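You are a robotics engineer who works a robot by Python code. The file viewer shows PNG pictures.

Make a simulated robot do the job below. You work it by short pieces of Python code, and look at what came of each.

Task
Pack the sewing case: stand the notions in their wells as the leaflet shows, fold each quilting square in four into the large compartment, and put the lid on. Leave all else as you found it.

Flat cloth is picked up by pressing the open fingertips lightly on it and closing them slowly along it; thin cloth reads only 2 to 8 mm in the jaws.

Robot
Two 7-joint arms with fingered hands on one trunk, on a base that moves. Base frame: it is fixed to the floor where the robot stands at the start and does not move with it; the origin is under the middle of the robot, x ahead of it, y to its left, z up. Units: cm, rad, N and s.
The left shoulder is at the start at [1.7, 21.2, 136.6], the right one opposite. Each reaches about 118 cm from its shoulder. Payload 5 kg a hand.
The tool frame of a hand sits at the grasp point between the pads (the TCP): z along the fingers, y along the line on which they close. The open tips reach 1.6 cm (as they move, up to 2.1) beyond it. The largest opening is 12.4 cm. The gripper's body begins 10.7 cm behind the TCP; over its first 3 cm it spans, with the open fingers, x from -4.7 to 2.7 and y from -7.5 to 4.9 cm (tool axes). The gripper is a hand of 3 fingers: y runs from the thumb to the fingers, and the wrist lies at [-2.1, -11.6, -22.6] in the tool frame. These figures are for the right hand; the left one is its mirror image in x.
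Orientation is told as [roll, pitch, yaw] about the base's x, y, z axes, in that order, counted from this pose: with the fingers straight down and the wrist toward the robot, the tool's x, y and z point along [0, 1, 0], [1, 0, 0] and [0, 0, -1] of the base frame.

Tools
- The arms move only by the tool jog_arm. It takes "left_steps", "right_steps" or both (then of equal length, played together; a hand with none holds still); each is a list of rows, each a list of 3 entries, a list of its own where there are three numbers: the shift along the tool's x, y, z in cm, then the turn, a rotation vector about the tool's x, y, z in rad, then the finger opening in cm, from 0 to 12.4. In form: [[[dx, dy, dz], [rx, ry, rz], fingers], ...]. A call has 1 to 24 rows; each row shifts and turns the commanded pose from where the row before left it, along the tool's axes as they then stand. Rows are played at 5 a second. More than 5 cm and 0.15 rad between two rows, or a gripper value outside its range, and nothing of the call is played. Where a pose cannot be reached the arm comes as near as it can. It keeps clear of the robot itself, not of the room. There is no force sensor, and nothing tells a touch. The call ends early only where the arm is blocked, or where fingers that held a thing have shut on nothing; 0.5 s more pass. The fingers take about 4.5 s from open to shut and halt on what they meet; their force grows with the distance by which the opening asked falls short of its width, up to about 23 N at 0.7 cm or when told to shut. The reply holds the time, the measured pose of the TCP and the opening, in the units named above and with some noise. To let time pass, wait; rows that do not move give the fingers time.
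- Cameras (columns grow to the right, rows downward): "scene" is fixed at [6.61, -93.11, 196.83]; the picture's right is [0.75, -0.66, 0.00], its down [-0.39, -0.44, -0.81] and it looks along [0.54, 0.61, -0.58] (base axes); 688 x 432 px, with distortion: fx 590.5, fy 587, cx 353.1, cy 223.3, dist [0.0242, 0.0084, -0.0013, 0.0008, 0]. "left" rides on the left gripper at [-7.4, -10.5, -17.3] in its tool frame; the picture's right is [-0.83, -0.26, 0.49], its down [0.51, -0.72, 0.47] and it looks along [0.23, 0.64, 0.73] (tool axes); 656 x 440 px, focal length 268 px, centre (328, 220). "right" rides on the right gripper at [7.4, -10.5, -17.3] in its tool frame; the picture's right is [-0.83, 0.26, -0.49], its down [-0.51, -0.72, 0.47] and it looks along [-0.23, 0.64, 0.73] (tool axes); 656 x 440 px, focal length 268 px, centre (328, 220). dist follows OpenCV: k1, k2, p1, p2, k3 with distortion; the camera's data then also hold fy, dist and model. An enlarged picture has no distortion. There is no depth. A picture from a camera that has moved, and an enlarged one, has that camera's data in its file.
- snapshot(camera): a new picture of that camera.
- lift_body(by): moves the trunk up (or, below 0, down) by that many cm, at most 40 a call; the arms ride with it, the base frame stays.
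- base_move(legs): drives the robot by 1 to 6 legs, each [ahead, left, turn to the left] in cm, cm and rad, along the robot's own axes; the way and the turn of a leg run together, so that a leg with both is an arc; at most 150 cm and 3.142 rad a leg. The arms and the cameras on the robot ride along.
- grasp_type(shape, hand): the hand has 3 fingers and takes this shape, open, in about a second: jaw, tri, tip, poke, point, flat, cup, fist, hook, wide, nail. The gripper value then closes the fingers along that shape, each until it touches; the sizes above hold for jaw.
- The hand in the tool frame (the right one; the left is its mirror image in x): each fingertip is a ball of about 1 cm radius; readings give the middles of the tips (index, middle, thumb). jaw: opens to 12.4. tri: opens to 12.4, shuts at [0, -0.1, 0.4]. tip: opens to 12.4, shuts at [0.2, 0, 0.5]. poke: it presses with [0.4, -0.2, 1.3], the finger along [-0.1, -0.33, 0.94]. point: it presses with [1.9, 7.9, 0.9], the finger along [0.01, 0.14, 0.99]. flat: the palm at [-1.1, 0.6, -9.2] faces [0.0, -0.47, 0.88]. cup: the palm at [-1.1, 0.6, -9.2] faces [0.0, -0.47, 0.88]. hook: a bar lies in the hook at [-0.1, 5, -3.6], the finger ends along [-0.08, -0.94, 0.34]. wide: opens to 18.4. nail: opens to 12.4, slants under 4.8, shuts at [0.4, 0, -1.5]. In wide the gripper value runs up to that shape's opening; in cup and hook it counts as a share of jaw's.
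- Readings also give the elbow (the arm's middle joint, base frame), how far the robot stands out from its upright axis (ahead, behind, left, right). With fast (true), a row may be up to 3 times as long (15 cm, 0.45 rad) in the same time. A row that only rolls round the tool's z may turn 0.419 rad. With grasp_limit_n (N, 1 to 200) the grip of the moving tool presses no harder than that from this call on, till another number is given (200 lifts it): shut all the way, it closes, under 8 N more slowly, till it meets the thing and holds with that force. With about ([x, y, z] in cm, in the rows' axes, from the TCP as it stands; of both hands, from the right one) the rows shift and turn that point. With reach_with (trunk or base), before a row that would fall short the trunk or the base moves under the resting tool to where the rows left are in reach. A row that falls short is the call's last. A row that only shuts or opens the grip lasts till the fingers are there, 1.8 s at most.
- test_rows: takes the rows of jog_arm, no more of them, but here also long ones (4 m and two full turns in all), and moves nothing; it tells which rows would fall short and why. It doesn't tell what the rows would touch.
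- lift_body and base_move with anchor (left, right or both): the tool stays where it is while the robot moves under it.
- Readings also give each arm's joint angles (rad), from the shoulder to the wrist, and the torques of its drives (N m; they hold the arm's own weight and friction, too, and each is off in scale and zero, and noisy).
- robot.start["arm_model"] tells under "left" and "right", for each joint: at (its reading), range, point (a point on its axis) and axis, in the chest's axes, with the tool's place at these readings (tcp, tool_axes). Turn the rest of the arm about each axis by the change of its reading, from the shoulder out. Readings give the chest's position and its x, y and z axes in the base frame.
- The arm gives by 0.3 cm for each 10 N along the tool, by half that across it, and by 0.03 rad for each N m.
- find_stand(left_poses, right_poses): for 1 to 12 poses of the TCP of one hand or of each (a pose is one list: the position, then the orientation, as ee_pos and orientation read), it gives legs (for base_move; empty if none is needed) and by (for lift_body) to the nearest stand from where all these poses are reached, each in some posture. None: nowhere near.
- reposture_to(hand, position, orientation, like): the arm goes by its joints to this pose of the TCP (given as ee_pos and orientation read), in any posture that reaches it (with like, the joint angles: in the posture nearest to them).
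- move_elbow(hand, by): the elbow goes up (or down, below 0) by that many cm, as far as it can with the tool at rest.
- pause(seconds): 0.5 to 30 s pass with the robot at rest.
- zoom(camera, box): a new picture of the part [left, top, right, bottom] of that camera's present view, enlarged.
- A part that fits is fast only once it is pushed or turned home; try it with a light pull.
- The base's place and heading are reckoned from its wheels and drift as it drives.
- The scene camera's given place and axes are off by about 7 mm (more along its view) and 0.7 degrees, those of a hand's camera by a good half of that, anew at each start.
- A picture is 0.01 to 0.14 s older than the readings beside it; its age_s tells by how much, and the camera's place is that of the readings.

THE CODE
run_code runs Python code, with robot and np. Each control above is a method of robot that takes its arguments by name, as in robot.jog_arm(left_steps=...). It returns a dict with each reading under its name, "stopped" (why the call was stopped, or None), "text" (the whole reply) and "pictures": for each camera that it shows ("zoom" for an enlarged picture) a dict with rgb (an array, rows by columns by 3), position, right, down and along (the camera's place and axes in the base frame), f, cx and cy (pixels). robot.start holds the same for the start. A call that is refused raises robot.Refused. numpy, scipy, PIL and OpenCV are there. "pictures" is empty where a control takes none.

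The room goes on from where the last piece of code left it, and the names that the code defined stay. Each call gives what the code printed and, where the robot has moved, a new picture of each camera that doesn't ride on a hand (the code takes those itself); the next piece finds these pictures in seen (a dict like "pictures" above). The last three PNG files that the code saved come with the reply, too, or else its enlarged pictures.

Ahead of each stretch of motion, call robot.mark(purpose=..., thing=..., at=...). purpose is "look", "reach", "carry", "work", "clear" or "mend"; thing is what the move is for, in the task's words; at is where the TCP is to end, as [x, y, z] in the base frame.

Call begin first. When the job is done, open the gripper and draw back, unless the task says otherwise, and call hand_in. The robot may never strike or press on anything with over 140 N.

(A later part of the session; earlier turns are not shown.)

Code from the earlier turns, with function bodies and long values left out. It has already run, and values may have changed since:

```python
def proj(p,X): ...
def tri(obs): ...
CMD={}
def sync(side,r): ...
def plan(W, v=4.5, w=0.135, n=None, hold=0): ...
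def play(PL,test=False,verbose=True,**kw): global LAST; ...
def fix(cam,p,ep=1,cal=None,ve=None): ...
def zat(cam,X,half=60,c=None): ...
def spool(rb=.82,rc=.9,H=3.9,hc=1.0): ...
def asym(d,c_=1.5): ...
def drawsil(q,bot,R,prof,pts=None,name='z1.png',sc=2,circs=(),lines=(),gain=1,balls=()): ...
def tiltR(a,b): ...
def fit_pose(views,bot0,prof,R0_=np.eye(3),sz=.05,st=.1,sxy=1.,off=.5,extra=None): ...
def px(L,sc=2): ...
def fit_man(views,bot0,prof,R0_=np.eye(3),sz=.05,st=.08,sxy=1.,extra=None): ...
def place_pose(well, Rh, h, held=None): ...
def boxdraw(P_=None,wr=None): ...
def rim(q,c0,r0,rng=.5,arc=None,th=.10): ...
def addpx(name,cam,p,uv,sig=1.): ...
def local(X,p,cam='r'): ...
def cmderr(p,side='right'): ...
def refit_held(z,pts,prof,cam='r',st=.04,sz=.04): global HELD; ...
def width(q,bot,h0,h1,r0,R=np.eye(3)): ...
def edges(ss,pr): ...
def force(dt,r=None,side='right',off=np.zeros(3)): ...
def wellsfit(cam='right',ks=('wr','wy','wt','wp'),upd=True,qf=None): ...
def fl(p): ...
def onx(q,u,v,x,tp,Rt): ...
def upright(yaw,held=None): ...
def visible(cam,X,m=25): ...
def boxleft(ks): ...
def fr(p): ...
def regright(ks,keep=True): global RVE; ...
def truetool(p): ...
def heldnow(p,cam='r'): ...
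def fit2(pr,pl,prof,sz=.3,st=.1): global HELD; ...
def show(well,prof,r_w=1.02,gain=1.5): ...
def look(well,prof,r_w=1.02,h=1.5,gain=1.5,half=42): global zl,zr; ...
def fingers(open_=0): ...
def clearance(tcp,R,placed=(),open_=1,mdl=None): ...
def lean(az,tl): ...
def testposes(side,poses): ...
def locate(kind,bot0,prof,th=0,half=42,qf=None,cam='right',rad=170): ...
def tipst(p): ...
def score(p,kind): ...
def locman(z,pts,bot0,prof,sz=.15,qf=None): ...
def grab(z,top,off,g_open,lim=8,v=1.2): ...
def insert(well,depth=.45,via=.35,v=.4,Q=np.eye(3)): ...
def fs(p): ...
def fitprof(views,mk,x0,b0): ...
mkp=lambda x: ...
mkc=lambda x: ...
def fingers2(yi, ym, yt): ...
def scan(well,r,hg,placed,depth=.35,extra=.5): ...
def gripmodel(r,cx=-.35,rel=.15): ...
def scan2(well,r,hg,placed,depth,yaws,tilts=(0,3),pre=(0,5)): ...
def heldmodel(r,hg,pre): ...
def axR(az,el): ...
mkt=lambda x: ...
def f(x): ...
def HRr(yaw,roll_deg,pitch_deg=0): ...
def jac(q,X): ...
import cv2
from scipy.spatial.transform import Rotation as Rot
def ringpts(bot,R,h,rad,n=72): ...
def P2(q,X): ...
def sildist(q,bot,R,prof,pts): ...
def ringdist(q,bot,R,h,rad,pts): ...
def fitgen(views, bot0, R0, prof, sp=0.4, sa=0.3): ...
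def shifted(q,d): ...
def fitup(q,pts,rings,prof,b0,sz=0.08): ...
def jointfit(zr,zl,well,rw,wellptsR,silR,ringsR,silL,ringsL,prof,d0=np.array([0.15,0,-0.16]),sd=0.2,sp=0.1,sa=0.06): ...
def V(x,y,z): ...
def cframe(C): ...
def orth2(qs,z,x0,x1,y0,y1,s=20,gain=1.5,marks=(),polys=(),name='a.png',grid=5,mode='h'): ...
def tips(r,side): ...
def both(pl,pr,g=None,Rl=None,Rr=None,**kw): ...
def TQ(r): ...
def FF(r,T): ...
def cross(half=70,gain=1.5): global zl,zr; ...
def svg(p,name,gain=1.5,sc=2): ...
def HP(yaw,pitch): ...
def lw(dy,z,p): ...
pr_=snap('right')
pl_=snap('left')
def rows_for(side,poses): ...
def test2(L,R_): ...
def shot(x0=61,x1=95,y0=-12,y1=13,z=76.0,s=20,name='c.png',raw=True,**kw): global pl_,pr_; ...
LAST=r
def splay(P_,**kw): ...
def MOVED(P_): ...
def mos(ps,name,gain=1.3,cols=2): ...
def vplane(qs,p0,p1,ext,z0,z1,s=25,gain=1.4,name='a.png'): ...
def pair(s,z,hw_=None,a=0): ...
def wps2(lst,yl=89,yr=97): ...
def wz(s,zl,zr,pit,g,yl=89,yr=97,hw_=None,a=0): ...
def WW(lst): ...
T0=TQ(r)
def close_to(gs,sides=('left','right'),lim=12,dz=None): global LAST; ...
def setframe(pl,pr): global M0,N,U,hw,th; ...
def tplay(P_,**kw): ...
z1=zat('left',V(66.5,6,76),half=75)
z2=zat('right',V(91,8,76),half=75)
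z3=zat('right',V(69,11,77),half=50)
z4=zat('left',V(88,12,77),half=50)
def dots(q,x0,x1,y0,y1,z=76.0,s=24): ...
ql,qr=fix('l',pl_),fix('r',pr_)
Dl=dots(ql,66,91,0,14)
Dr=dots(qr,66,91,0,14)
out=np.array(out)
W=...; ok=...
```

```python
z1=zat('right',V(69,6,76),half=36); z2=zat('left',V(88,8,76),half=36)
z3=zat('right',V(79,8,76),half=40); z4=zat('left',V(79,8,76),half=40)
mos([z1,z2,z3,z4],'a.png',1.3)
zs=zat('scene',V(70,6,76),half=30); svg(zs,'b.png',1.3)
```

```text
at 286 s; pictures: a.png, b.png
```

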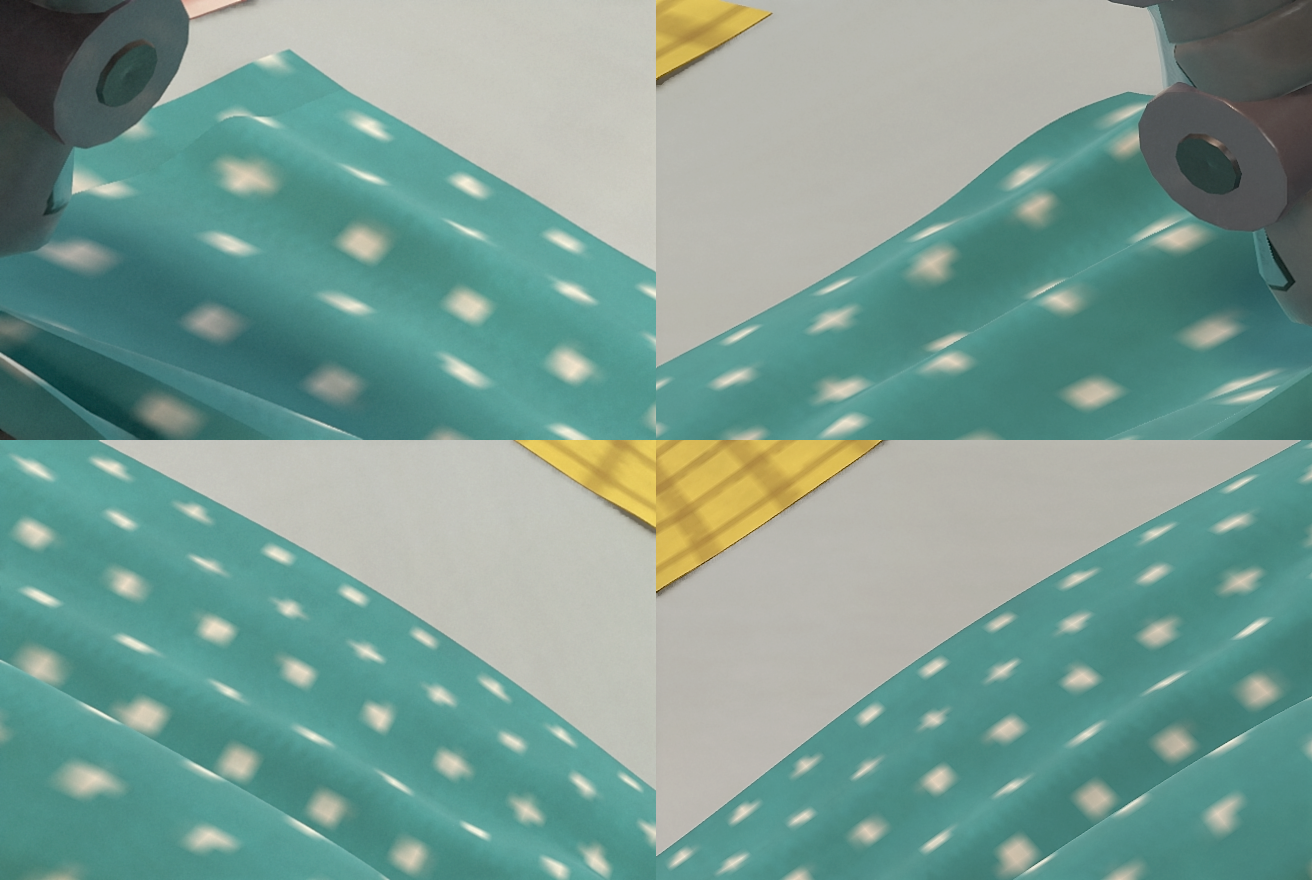

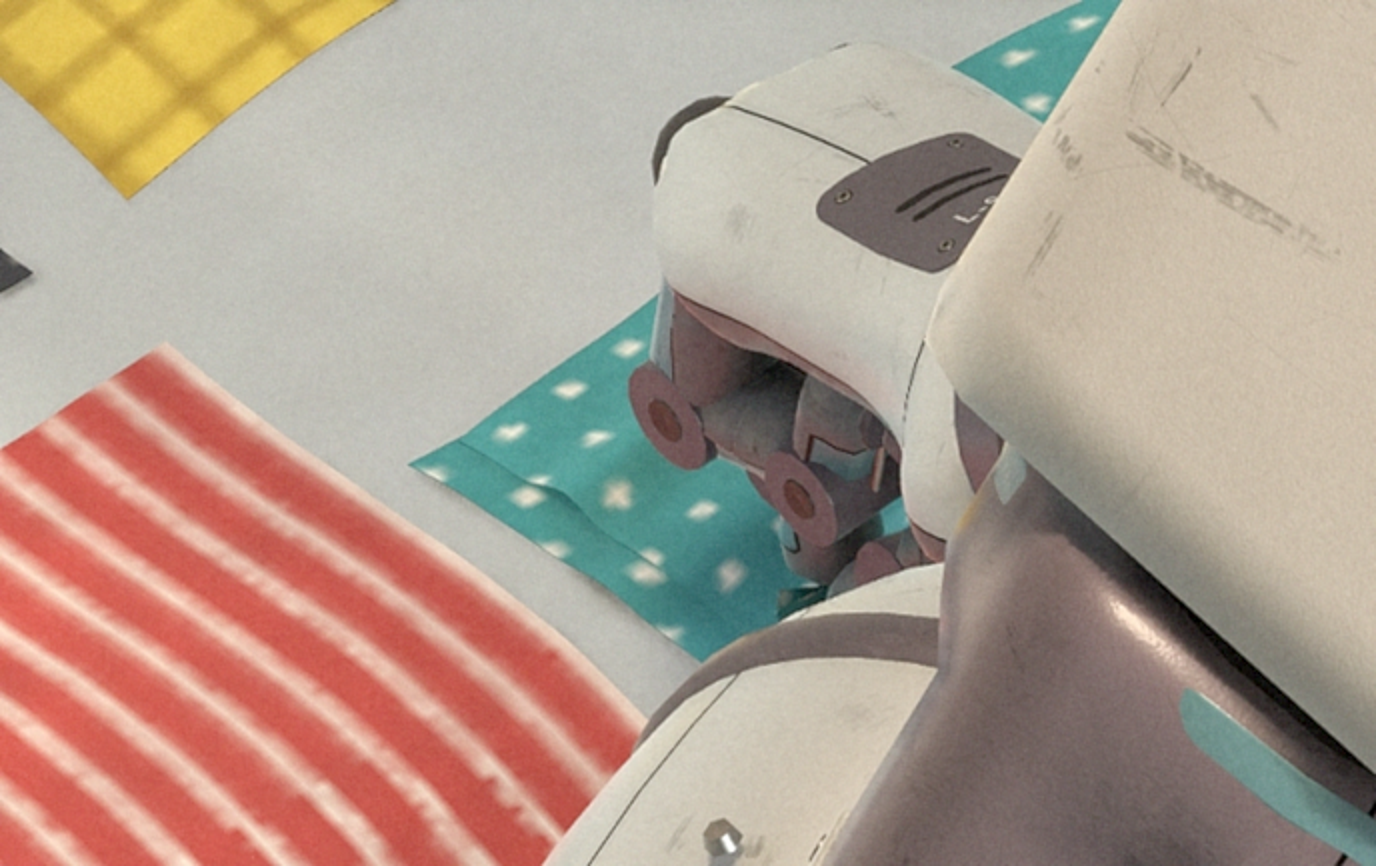

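```python
def handpts(side,g=6):
    # spheres (centre, radius) in the right hand's tool frame
    S=[]
    h=g/2+1
    for x in (0.9,-1.6):
        S+=[((x,h,0.4),1.1),((x,h+1.5,-2.0),1.4),((x,h+2.3,-4.5),1.5),((x,4.5,-7.5),1.5),((x,3.5,-10),1.6)]
    S+=[((0,-h,0.3),1.1),((0,-h-1.4,-1.8),1.5),((0,-h-1.8,-4.5),1.9),((0,-5.5,-7.5),2.2)]
    for y in (-4.5,-1,2):
        S+=[((-1,y,-11.5),3.7)]
    S+=[((-1.3,-5,-15),4),((-1.7,-8,-19),4.5),((-2.1,-11.6,-22.6),6),((7.4,-10.5,-17.3),3),((4,-9,-18),2.5)]
    C=np.array([s[0] for s in S],float); Rr=np.array([s[1] for s in S])
    if side=='left': C[:,0]*=-1
    return C,Rr
def hh(P_):
    out=[]
    n=len(next(iter(P_.values()))[0])
    for i in range(n):
        Q={}
        for s_ in ('left','right'):
            p,R,g=([a[i] for a in P_[s_]] if s_ in P_ else CMD[s_])
            C,Rr=handpts(s_,g); Q[s_]=(p+C@R.T,Rr)
        D=np.linalg.norm(Q['left'][0][:,None]-Q['right'][0][None],axis=2)-Q['left'][1][:,None]-Q['right'][1][None]
        out.append(round(float(D.min()),1))
    return out
def Rroll(yaw,pitch,rolly):
    # lean of the hand's top toward the robot (-N side) about the world axis along the closing line
    R=HP(yaw,pitch); ax=R[:,1]*V(1,1,0); ax/=np.linalg.norm(ax)
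    if ax[0]<0: ax=-ax
    return Rot.from_rotvec(ax*np.radians(rolly)).as_matrix()@R
print(np.round(-Rroll(4.5,0,8)[:,2],2))
ya=4.8
RL2=Rroll(ya,0,8); RR2=Rroll(ya+180,0,0)
cL=V(79.2,0.2,0); cR=V(78.55,8.0,0)
W={'left':[(V(69.3,-1.8,81.5),HP(88,8),3.5),(V(70.5,-1.5,84),HP(55,0),6),(V(74.5,-0.6,83.5),Rroll(20,0,6),6),(cL+V(0,0,81),RL2,6)],
   'right':[(V(89.5,0,81.5),HP(99,8),3.5),(V(88,5,84),HP(132,0),6),(V(83.5,8.6,83.5),HP(168,0),6),(cR+V(0,0,81),RR2,6)]}
P_=plan(W,v=2.5); print(len(P_['left'][0]),hh(P_)); play(P_,test=True)
```

```text
[ 0.01 -0.14  0.99]
14 [1.3, 2.6, 5.3, 8.0, 9.0, 7.6, 5.9, 4.3, 3.0, 2.9, 3.5, 2.4, 2.0, 2.1]
every row is in reach
left fingertips at the last pose, as now bent (base frame): [[80.1, 0.0, 80.5], [79.0, 0.6, 88.2], [78.3, 0.2, 80.8]]
right fingertips at the last pose, as now bent (base frame): [[77.6, 7.1, 80.6], [77.4, 9.6, 80.7], [79.3, 8.2, 80.9]]
at 286 s; pictures: scene
```

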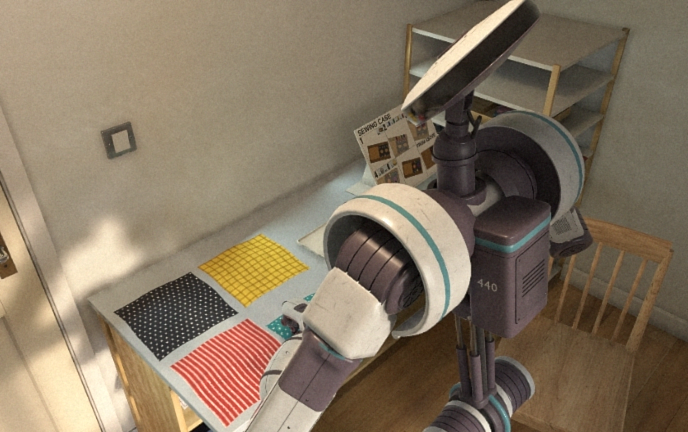

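```python
W0=WW([wz(-8.4,78.4,78.4,15,2.4,91,96)])
robot.mark(purpose='clear',thing='teal quilting square',at=list(W0['left'][-1][0]))
r,ok=splay(plan(W0,n=4))
robot.mark(purpose='reach',thing='teal quilting square',at=list(cL+V(0,0,81)))
P_=plan(W,v=2.5); print(hh(P_))
r,ok=tplay(P_)
shot(62,97,-8,16,76.1,24)
```

```text
left t 287.5 pos [69.22, -1.78, 78.47] err [-0.11  0.04  0.07] rot err [-0.002, 0.003, 0.006] open 2.35 elbow [28.48, -39.6, 98.2] chest z 137.03
right t 287.5 pos [89.62, -0.16, 78.39] err [ 0.03  0.07 -0.01] rot err [-0.003, -0.002, -0.006] open 2.25 elbow [132.3, -37.51, 102.4] chest z 137.03
[1.4, 2.7, 5.3, 8.1, 9.0, 7.5, 5.9, 4.3, 3.0, 2.9, 3.5, 2.4, 2.0, 2.1]
left t 290.8 pos [79.12, 0.24, 80.96] err [-0.08  0.04 -0.04] rot err [-0.004, 0.007, 0.005] open 5.9 elbow [27.09, -18.21, 109.68] chest z 137.05
right t 290.8 pos [78.56, 8.09, 80.96] err [ 0.01  0.09 -0.04] rot err [0.002, 0.0, -0.002] open 5.8 elbow [127.11, -11.81, 111.0] chest z 137.05
at 291 s; pictures: scene, a.png, b.png, c.png
```

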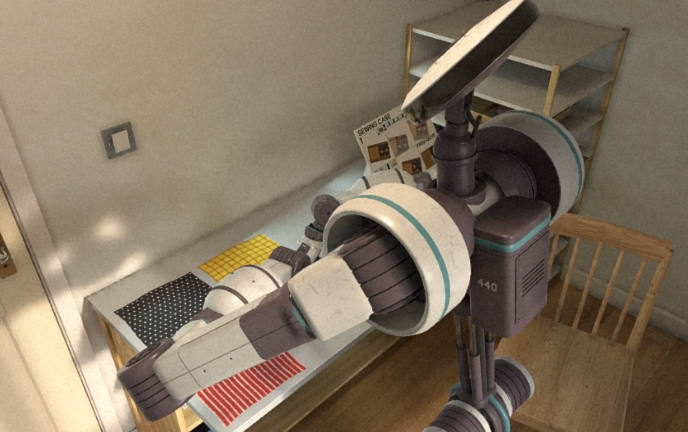

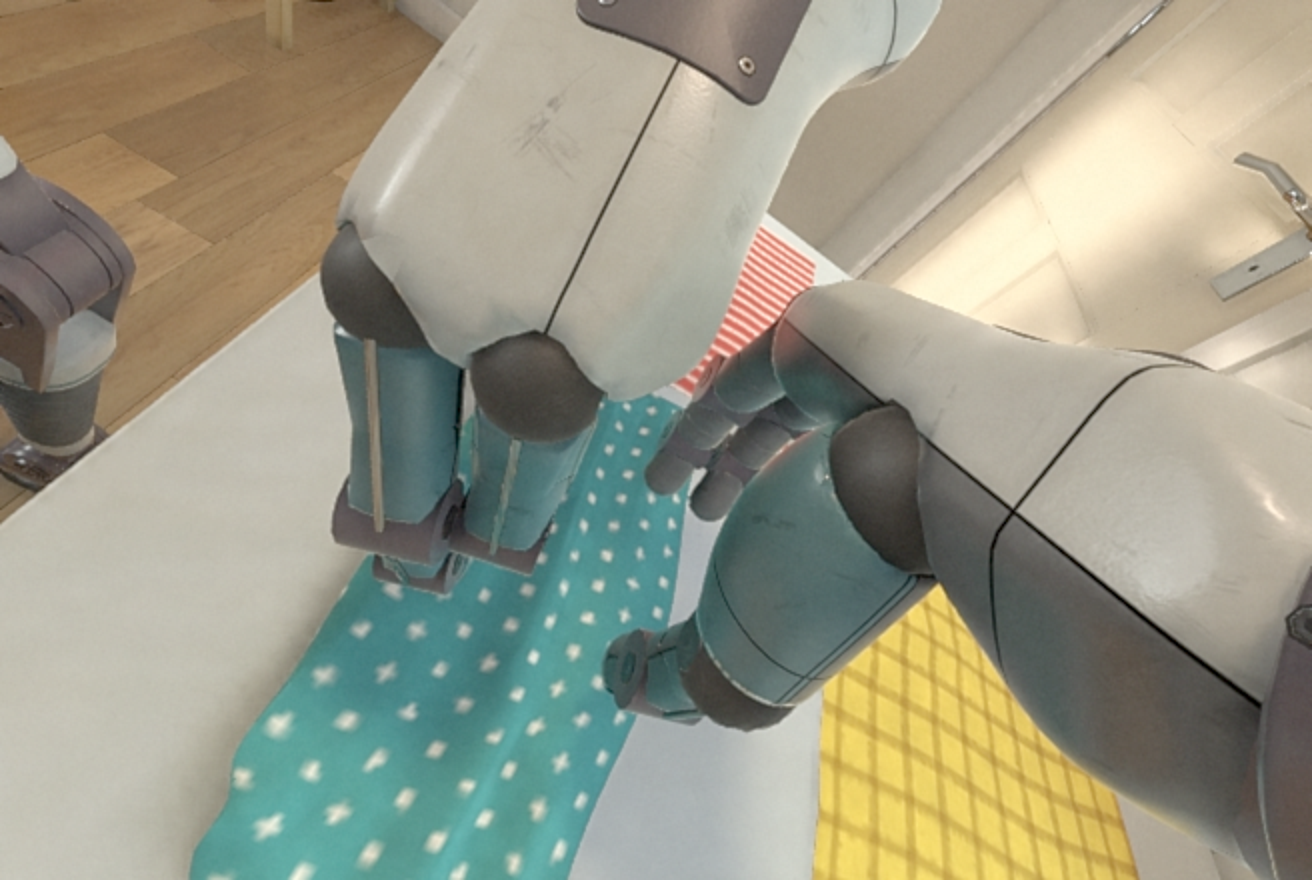

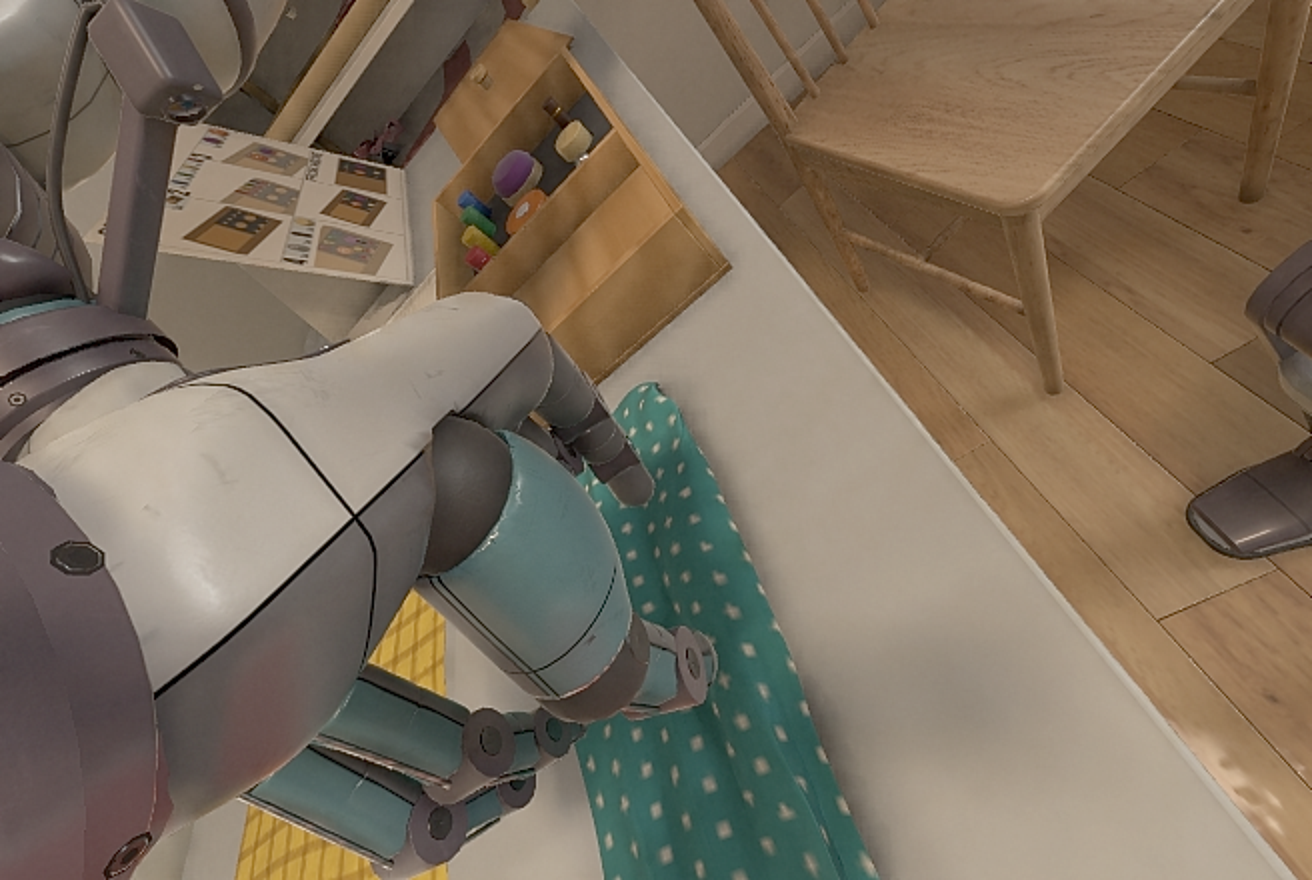

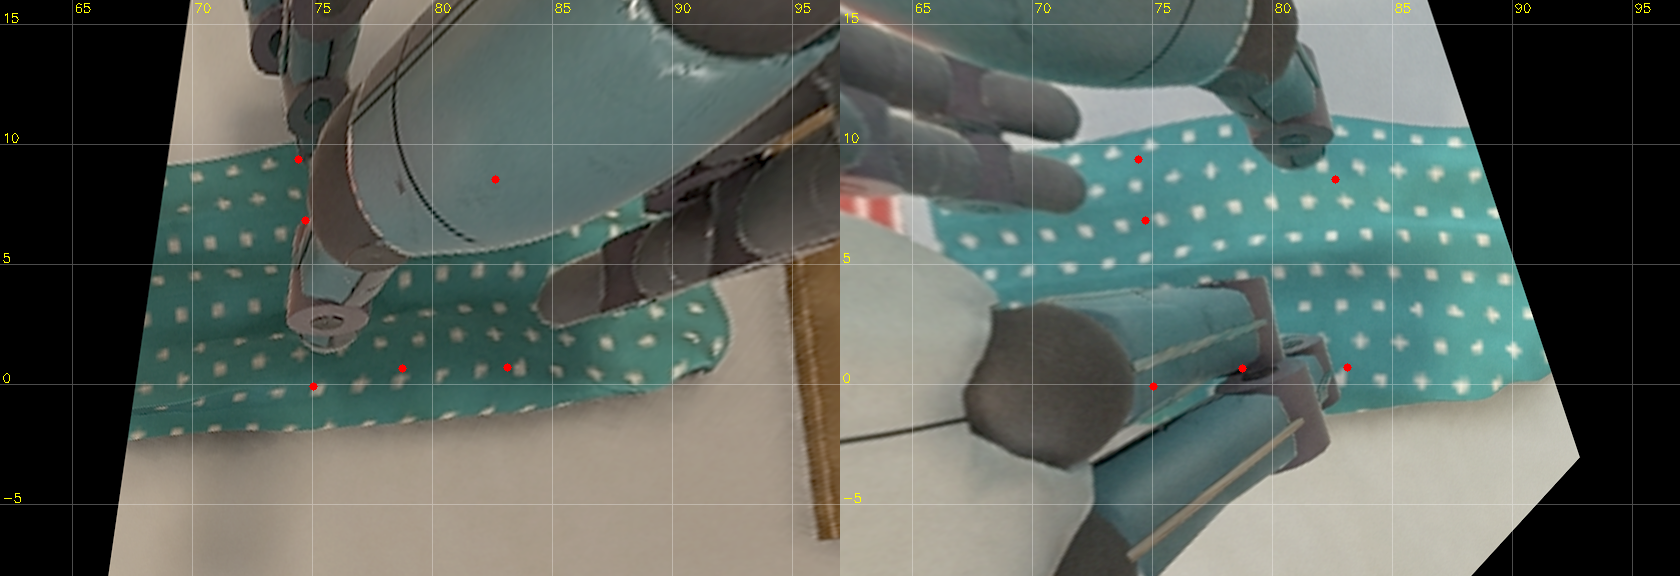

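```python
cL=V(79.5,0.2,0); cR=V(78.8,7.9,0)
def setdown(cL,cR,Rl,Rr,g,z0=77.85,zl=77.2,zr=77.15,target=4.0,pre=True):
    global T0
    if pre:
        r,ok=splay(plan({'left':[(cL+V(0,0,78.8),Rl,g),(cL+V(0,0,z0),Rl,g)],'right':[(cR+V(0,0,78.8),Rr,g),(cR+V(0,0,z0),Rr,g)]},v=[1.3,0.55]))
    T0=TQ(LAST)
    r,ok=splay(plan({'left':[(cL+V(0,0,zl),Rl,g)],'right':[(cR+V(0,0,zr),Rr,g)]},v=0.35))
    F=FF(r,T0); print(F); print(r['left_fingertips'],r['right_fingertips'])
    return r,F
robot.mark(purpose='reach',thing='teal quilting square',at=list(cL+V(0,0,77.2)))
r,F=setdown(cL,cR,RL2,RR2,6)
shot(62,97,-8,16,76.1,24)
```

```text
left t 292.2 pos [79.41, 0.27, 77.8] err [-0.09  0.07 -0.05] rot err [-0.004, 0.005, 0.006] open 5.9 elbow [27.9, -18.69, 108.39] chest z 137.06
right t 292.2 pos [78.86, 8.02, 77.88] err [0.06 0.12 0.03] rot err [0.002, 0.0, -0.003] open 5.8 elbow [126.59, -12.4, 109.92] chest z 137.06
left t 292.8 pos [79.43, 0.26, 77.48] err [-0.07  0.06  0.28] rot err [-0.002, 0.004, 0.006] open 5.88 elbow [28.0, -18.69, 108.31] chest z 137.07
right t 292.8 pos [78.79, 8.01, 77.54] err [-0.01  0.11  0.39] rot err [0.004, 0.005, -0.003] open 5.8 elbow [126.49, -12.51, 109.69] chest z 137.07
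{'left': array([ 0.3, -0.3,  4.8]), 'right': array([-0.9, -0.7,  6. ])}
[[0.03, 3.91, 0.5], [1.26, -0.34, -5.77], [-0.02, -4.09, 0.3]] [[0.9, 3.93, 0.52], [-1.62, 3.88, 0.45], [-0.09, -4.08, 0.36]]
at 293 s; pictures: scene, a.png, b.png, c.png
```

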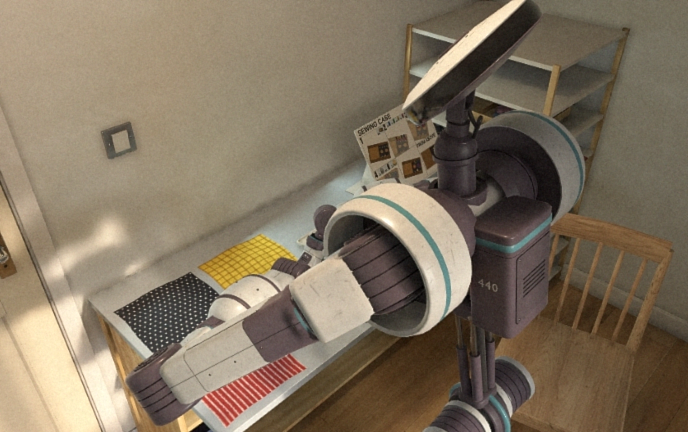

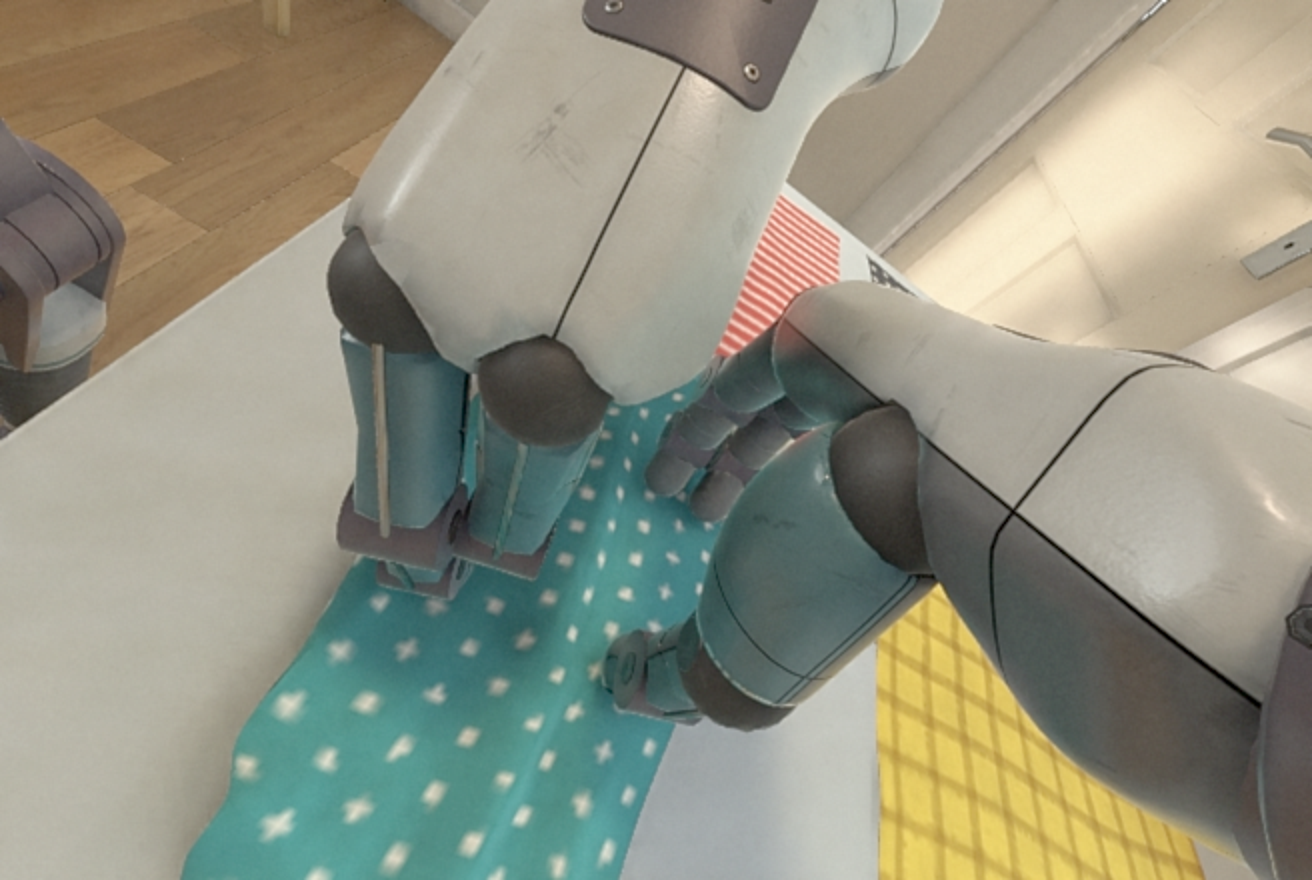

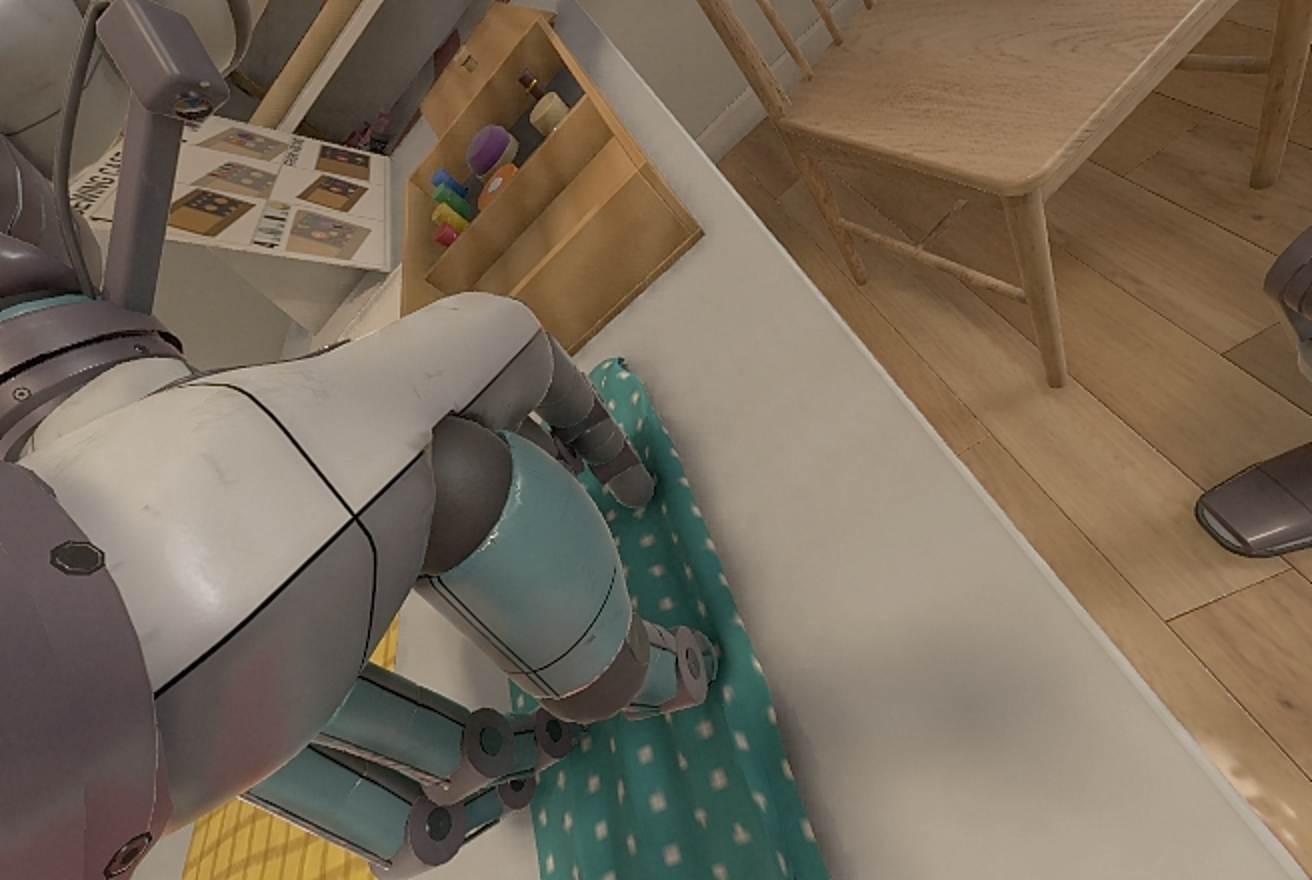

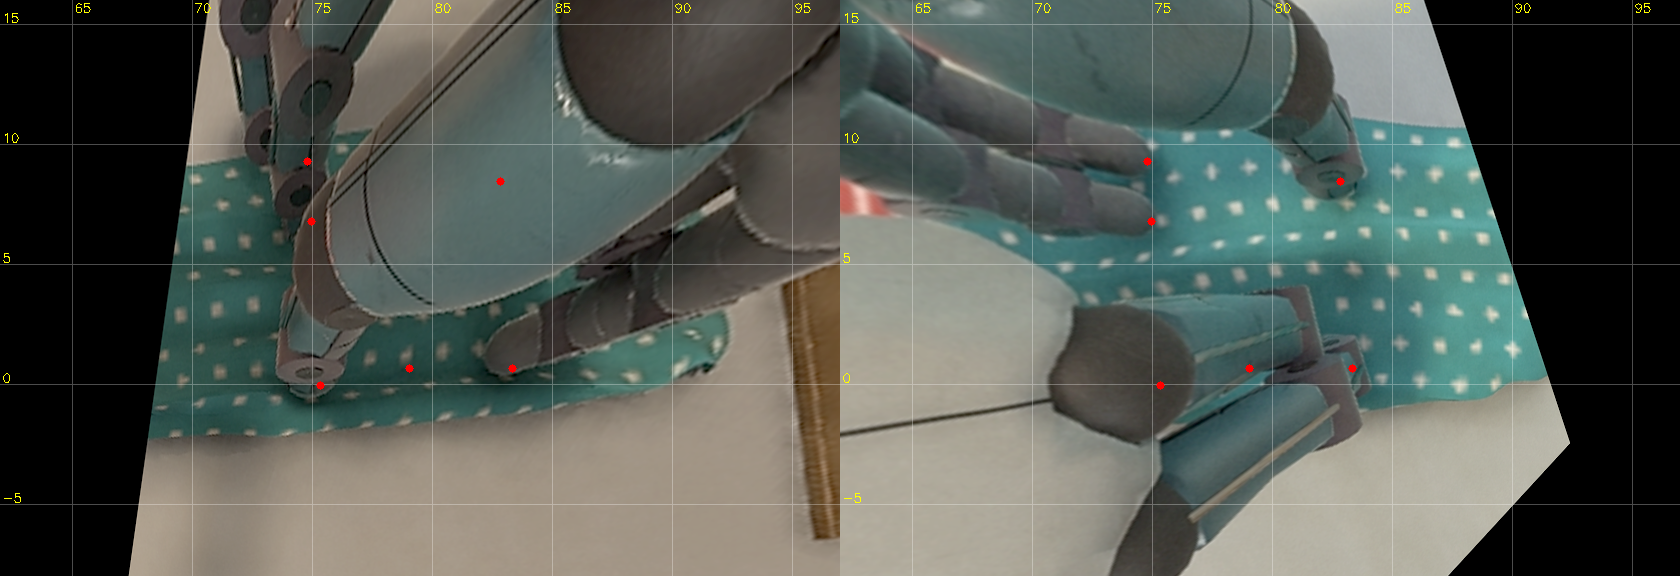

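```python
robot.mark(purpose='work',thing='teal quilting square',at=list(cL+V(0,0,77.3)))
r=close_to(np.arange(5.65,2.4,-0.35)); print(FF(r,T0))
shot(62,97,-8,16,76.1,24)
```

```text
left t 298.3 open 2.55 [[-0.22, 2.12, 0.48], [1.26, -0.34, -5.77], [-0.03, -2.3, 0.31]] [79.37, 0.17, 77.47] None
right t 298.3 open 1.98 [[0.73, 1.61, 0.45], [-1.48, 2.04, 0.39], [0.1, -1.52, 0.23]] [78.84, 7.96, 77.41] None
{'left': array([-0.5, -1.2,  5.2]), 'right': array([-1.7,  0.1,  3. ])}
at 298 s; pictures: scene, a.png, b.png, c.png
```

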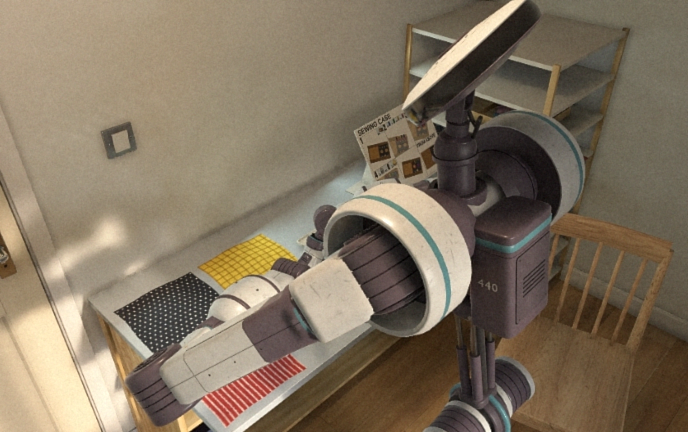

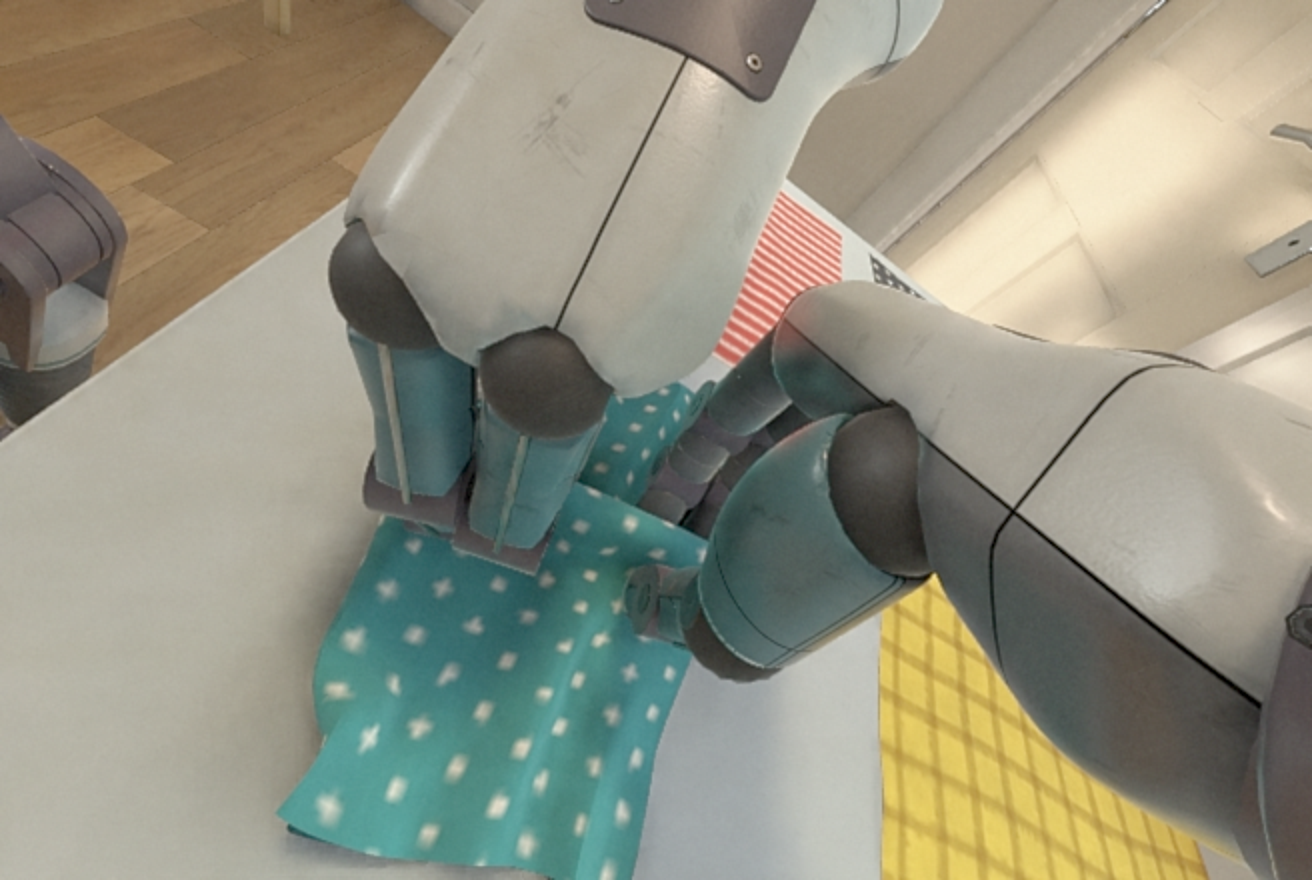

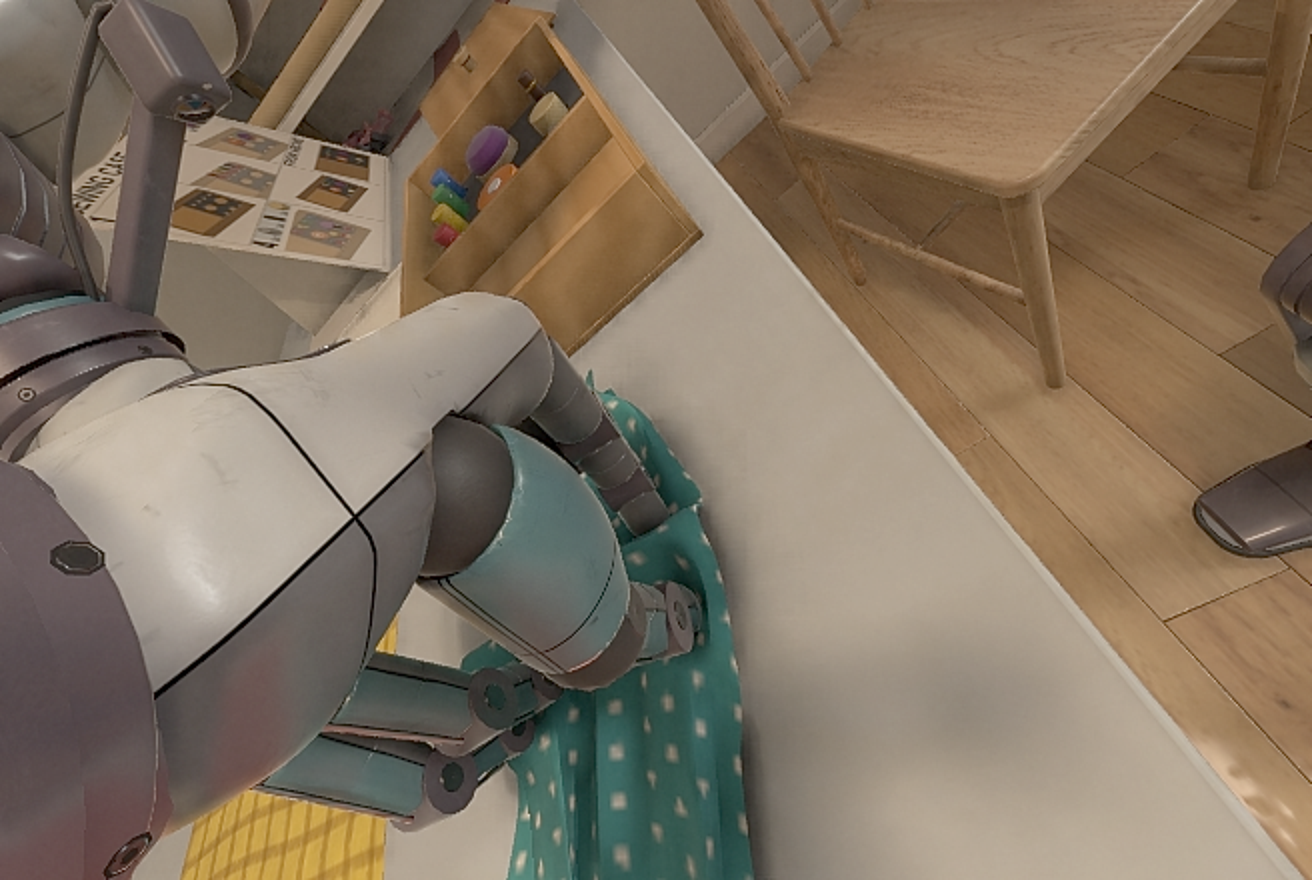

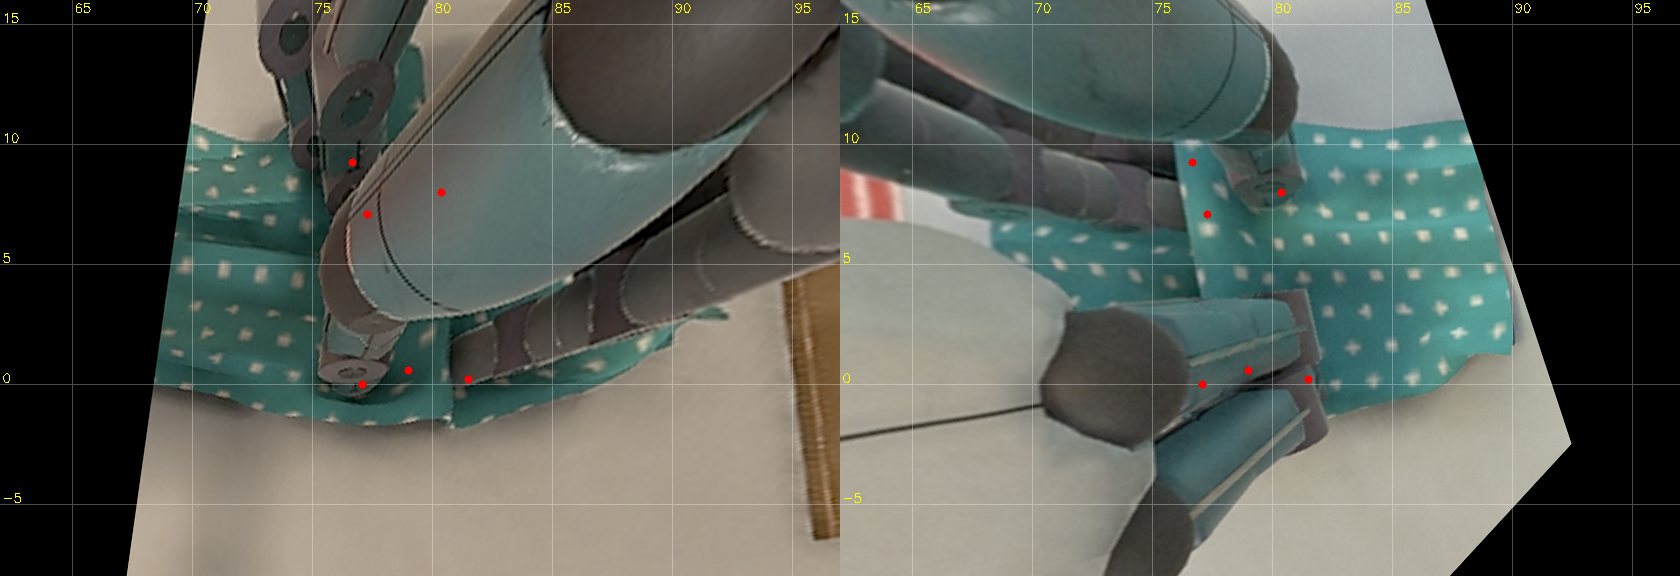

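```python
robot.mark(purpose='work',thing='teal quilting square',at=list(cL+V(0,0,81.5)))
r=close_to([2.0,1.65,1.3,0,0]); print(FF(r,T0))
if r['stopped']:
    for s_ in ('left','right'): sync(s_,r); CMD[s_][2]=0
r,ok=splay(plan({'left':[(cL+V(0,0,81.5),RL2,0)],'right':[(cR+V(0,0,81.5),RR2,0)]},v=1.0))
shot(62,97,-8,16,76.1,24)
```

```text
left t 300.7 open 1.3 [[-0.32, 0.95, 0.33], [1.32, -0.33, -7.15], [-0.12, -0.94, 0.15]] [79.38, 0.17, 77.34] None
right t 300.7 open 0.95 [[0.79, 1.07, 0.33], [-1.54, 1.35, 0.39], [0.16, -0.73, 0.17]] [78.83, 8.0, 77.41] None
{'left': array([ 0.6, -0.6,  3. ]), 'right': array([-2. ,  0. ,  3.2])}
left t 302.4 pos [79.38, 0.2, 81.45] err [-0.12  0.   -0.05] rot err [-0.004, 0.005, 0.007] open 0.82 elbow [27.2, -17.79, 109.9] chest z 137.03
right t 302.4 pos [78.82, 7.96, 81.52] err [0.02 0.06 0.02] rot err [0.002, 0.0, -0.004] open 0.6 elbow [127.39, -12.02, 111.0] chest z 137.03
at 303 s; pictures: scene, a.png, b.png, c.png
```

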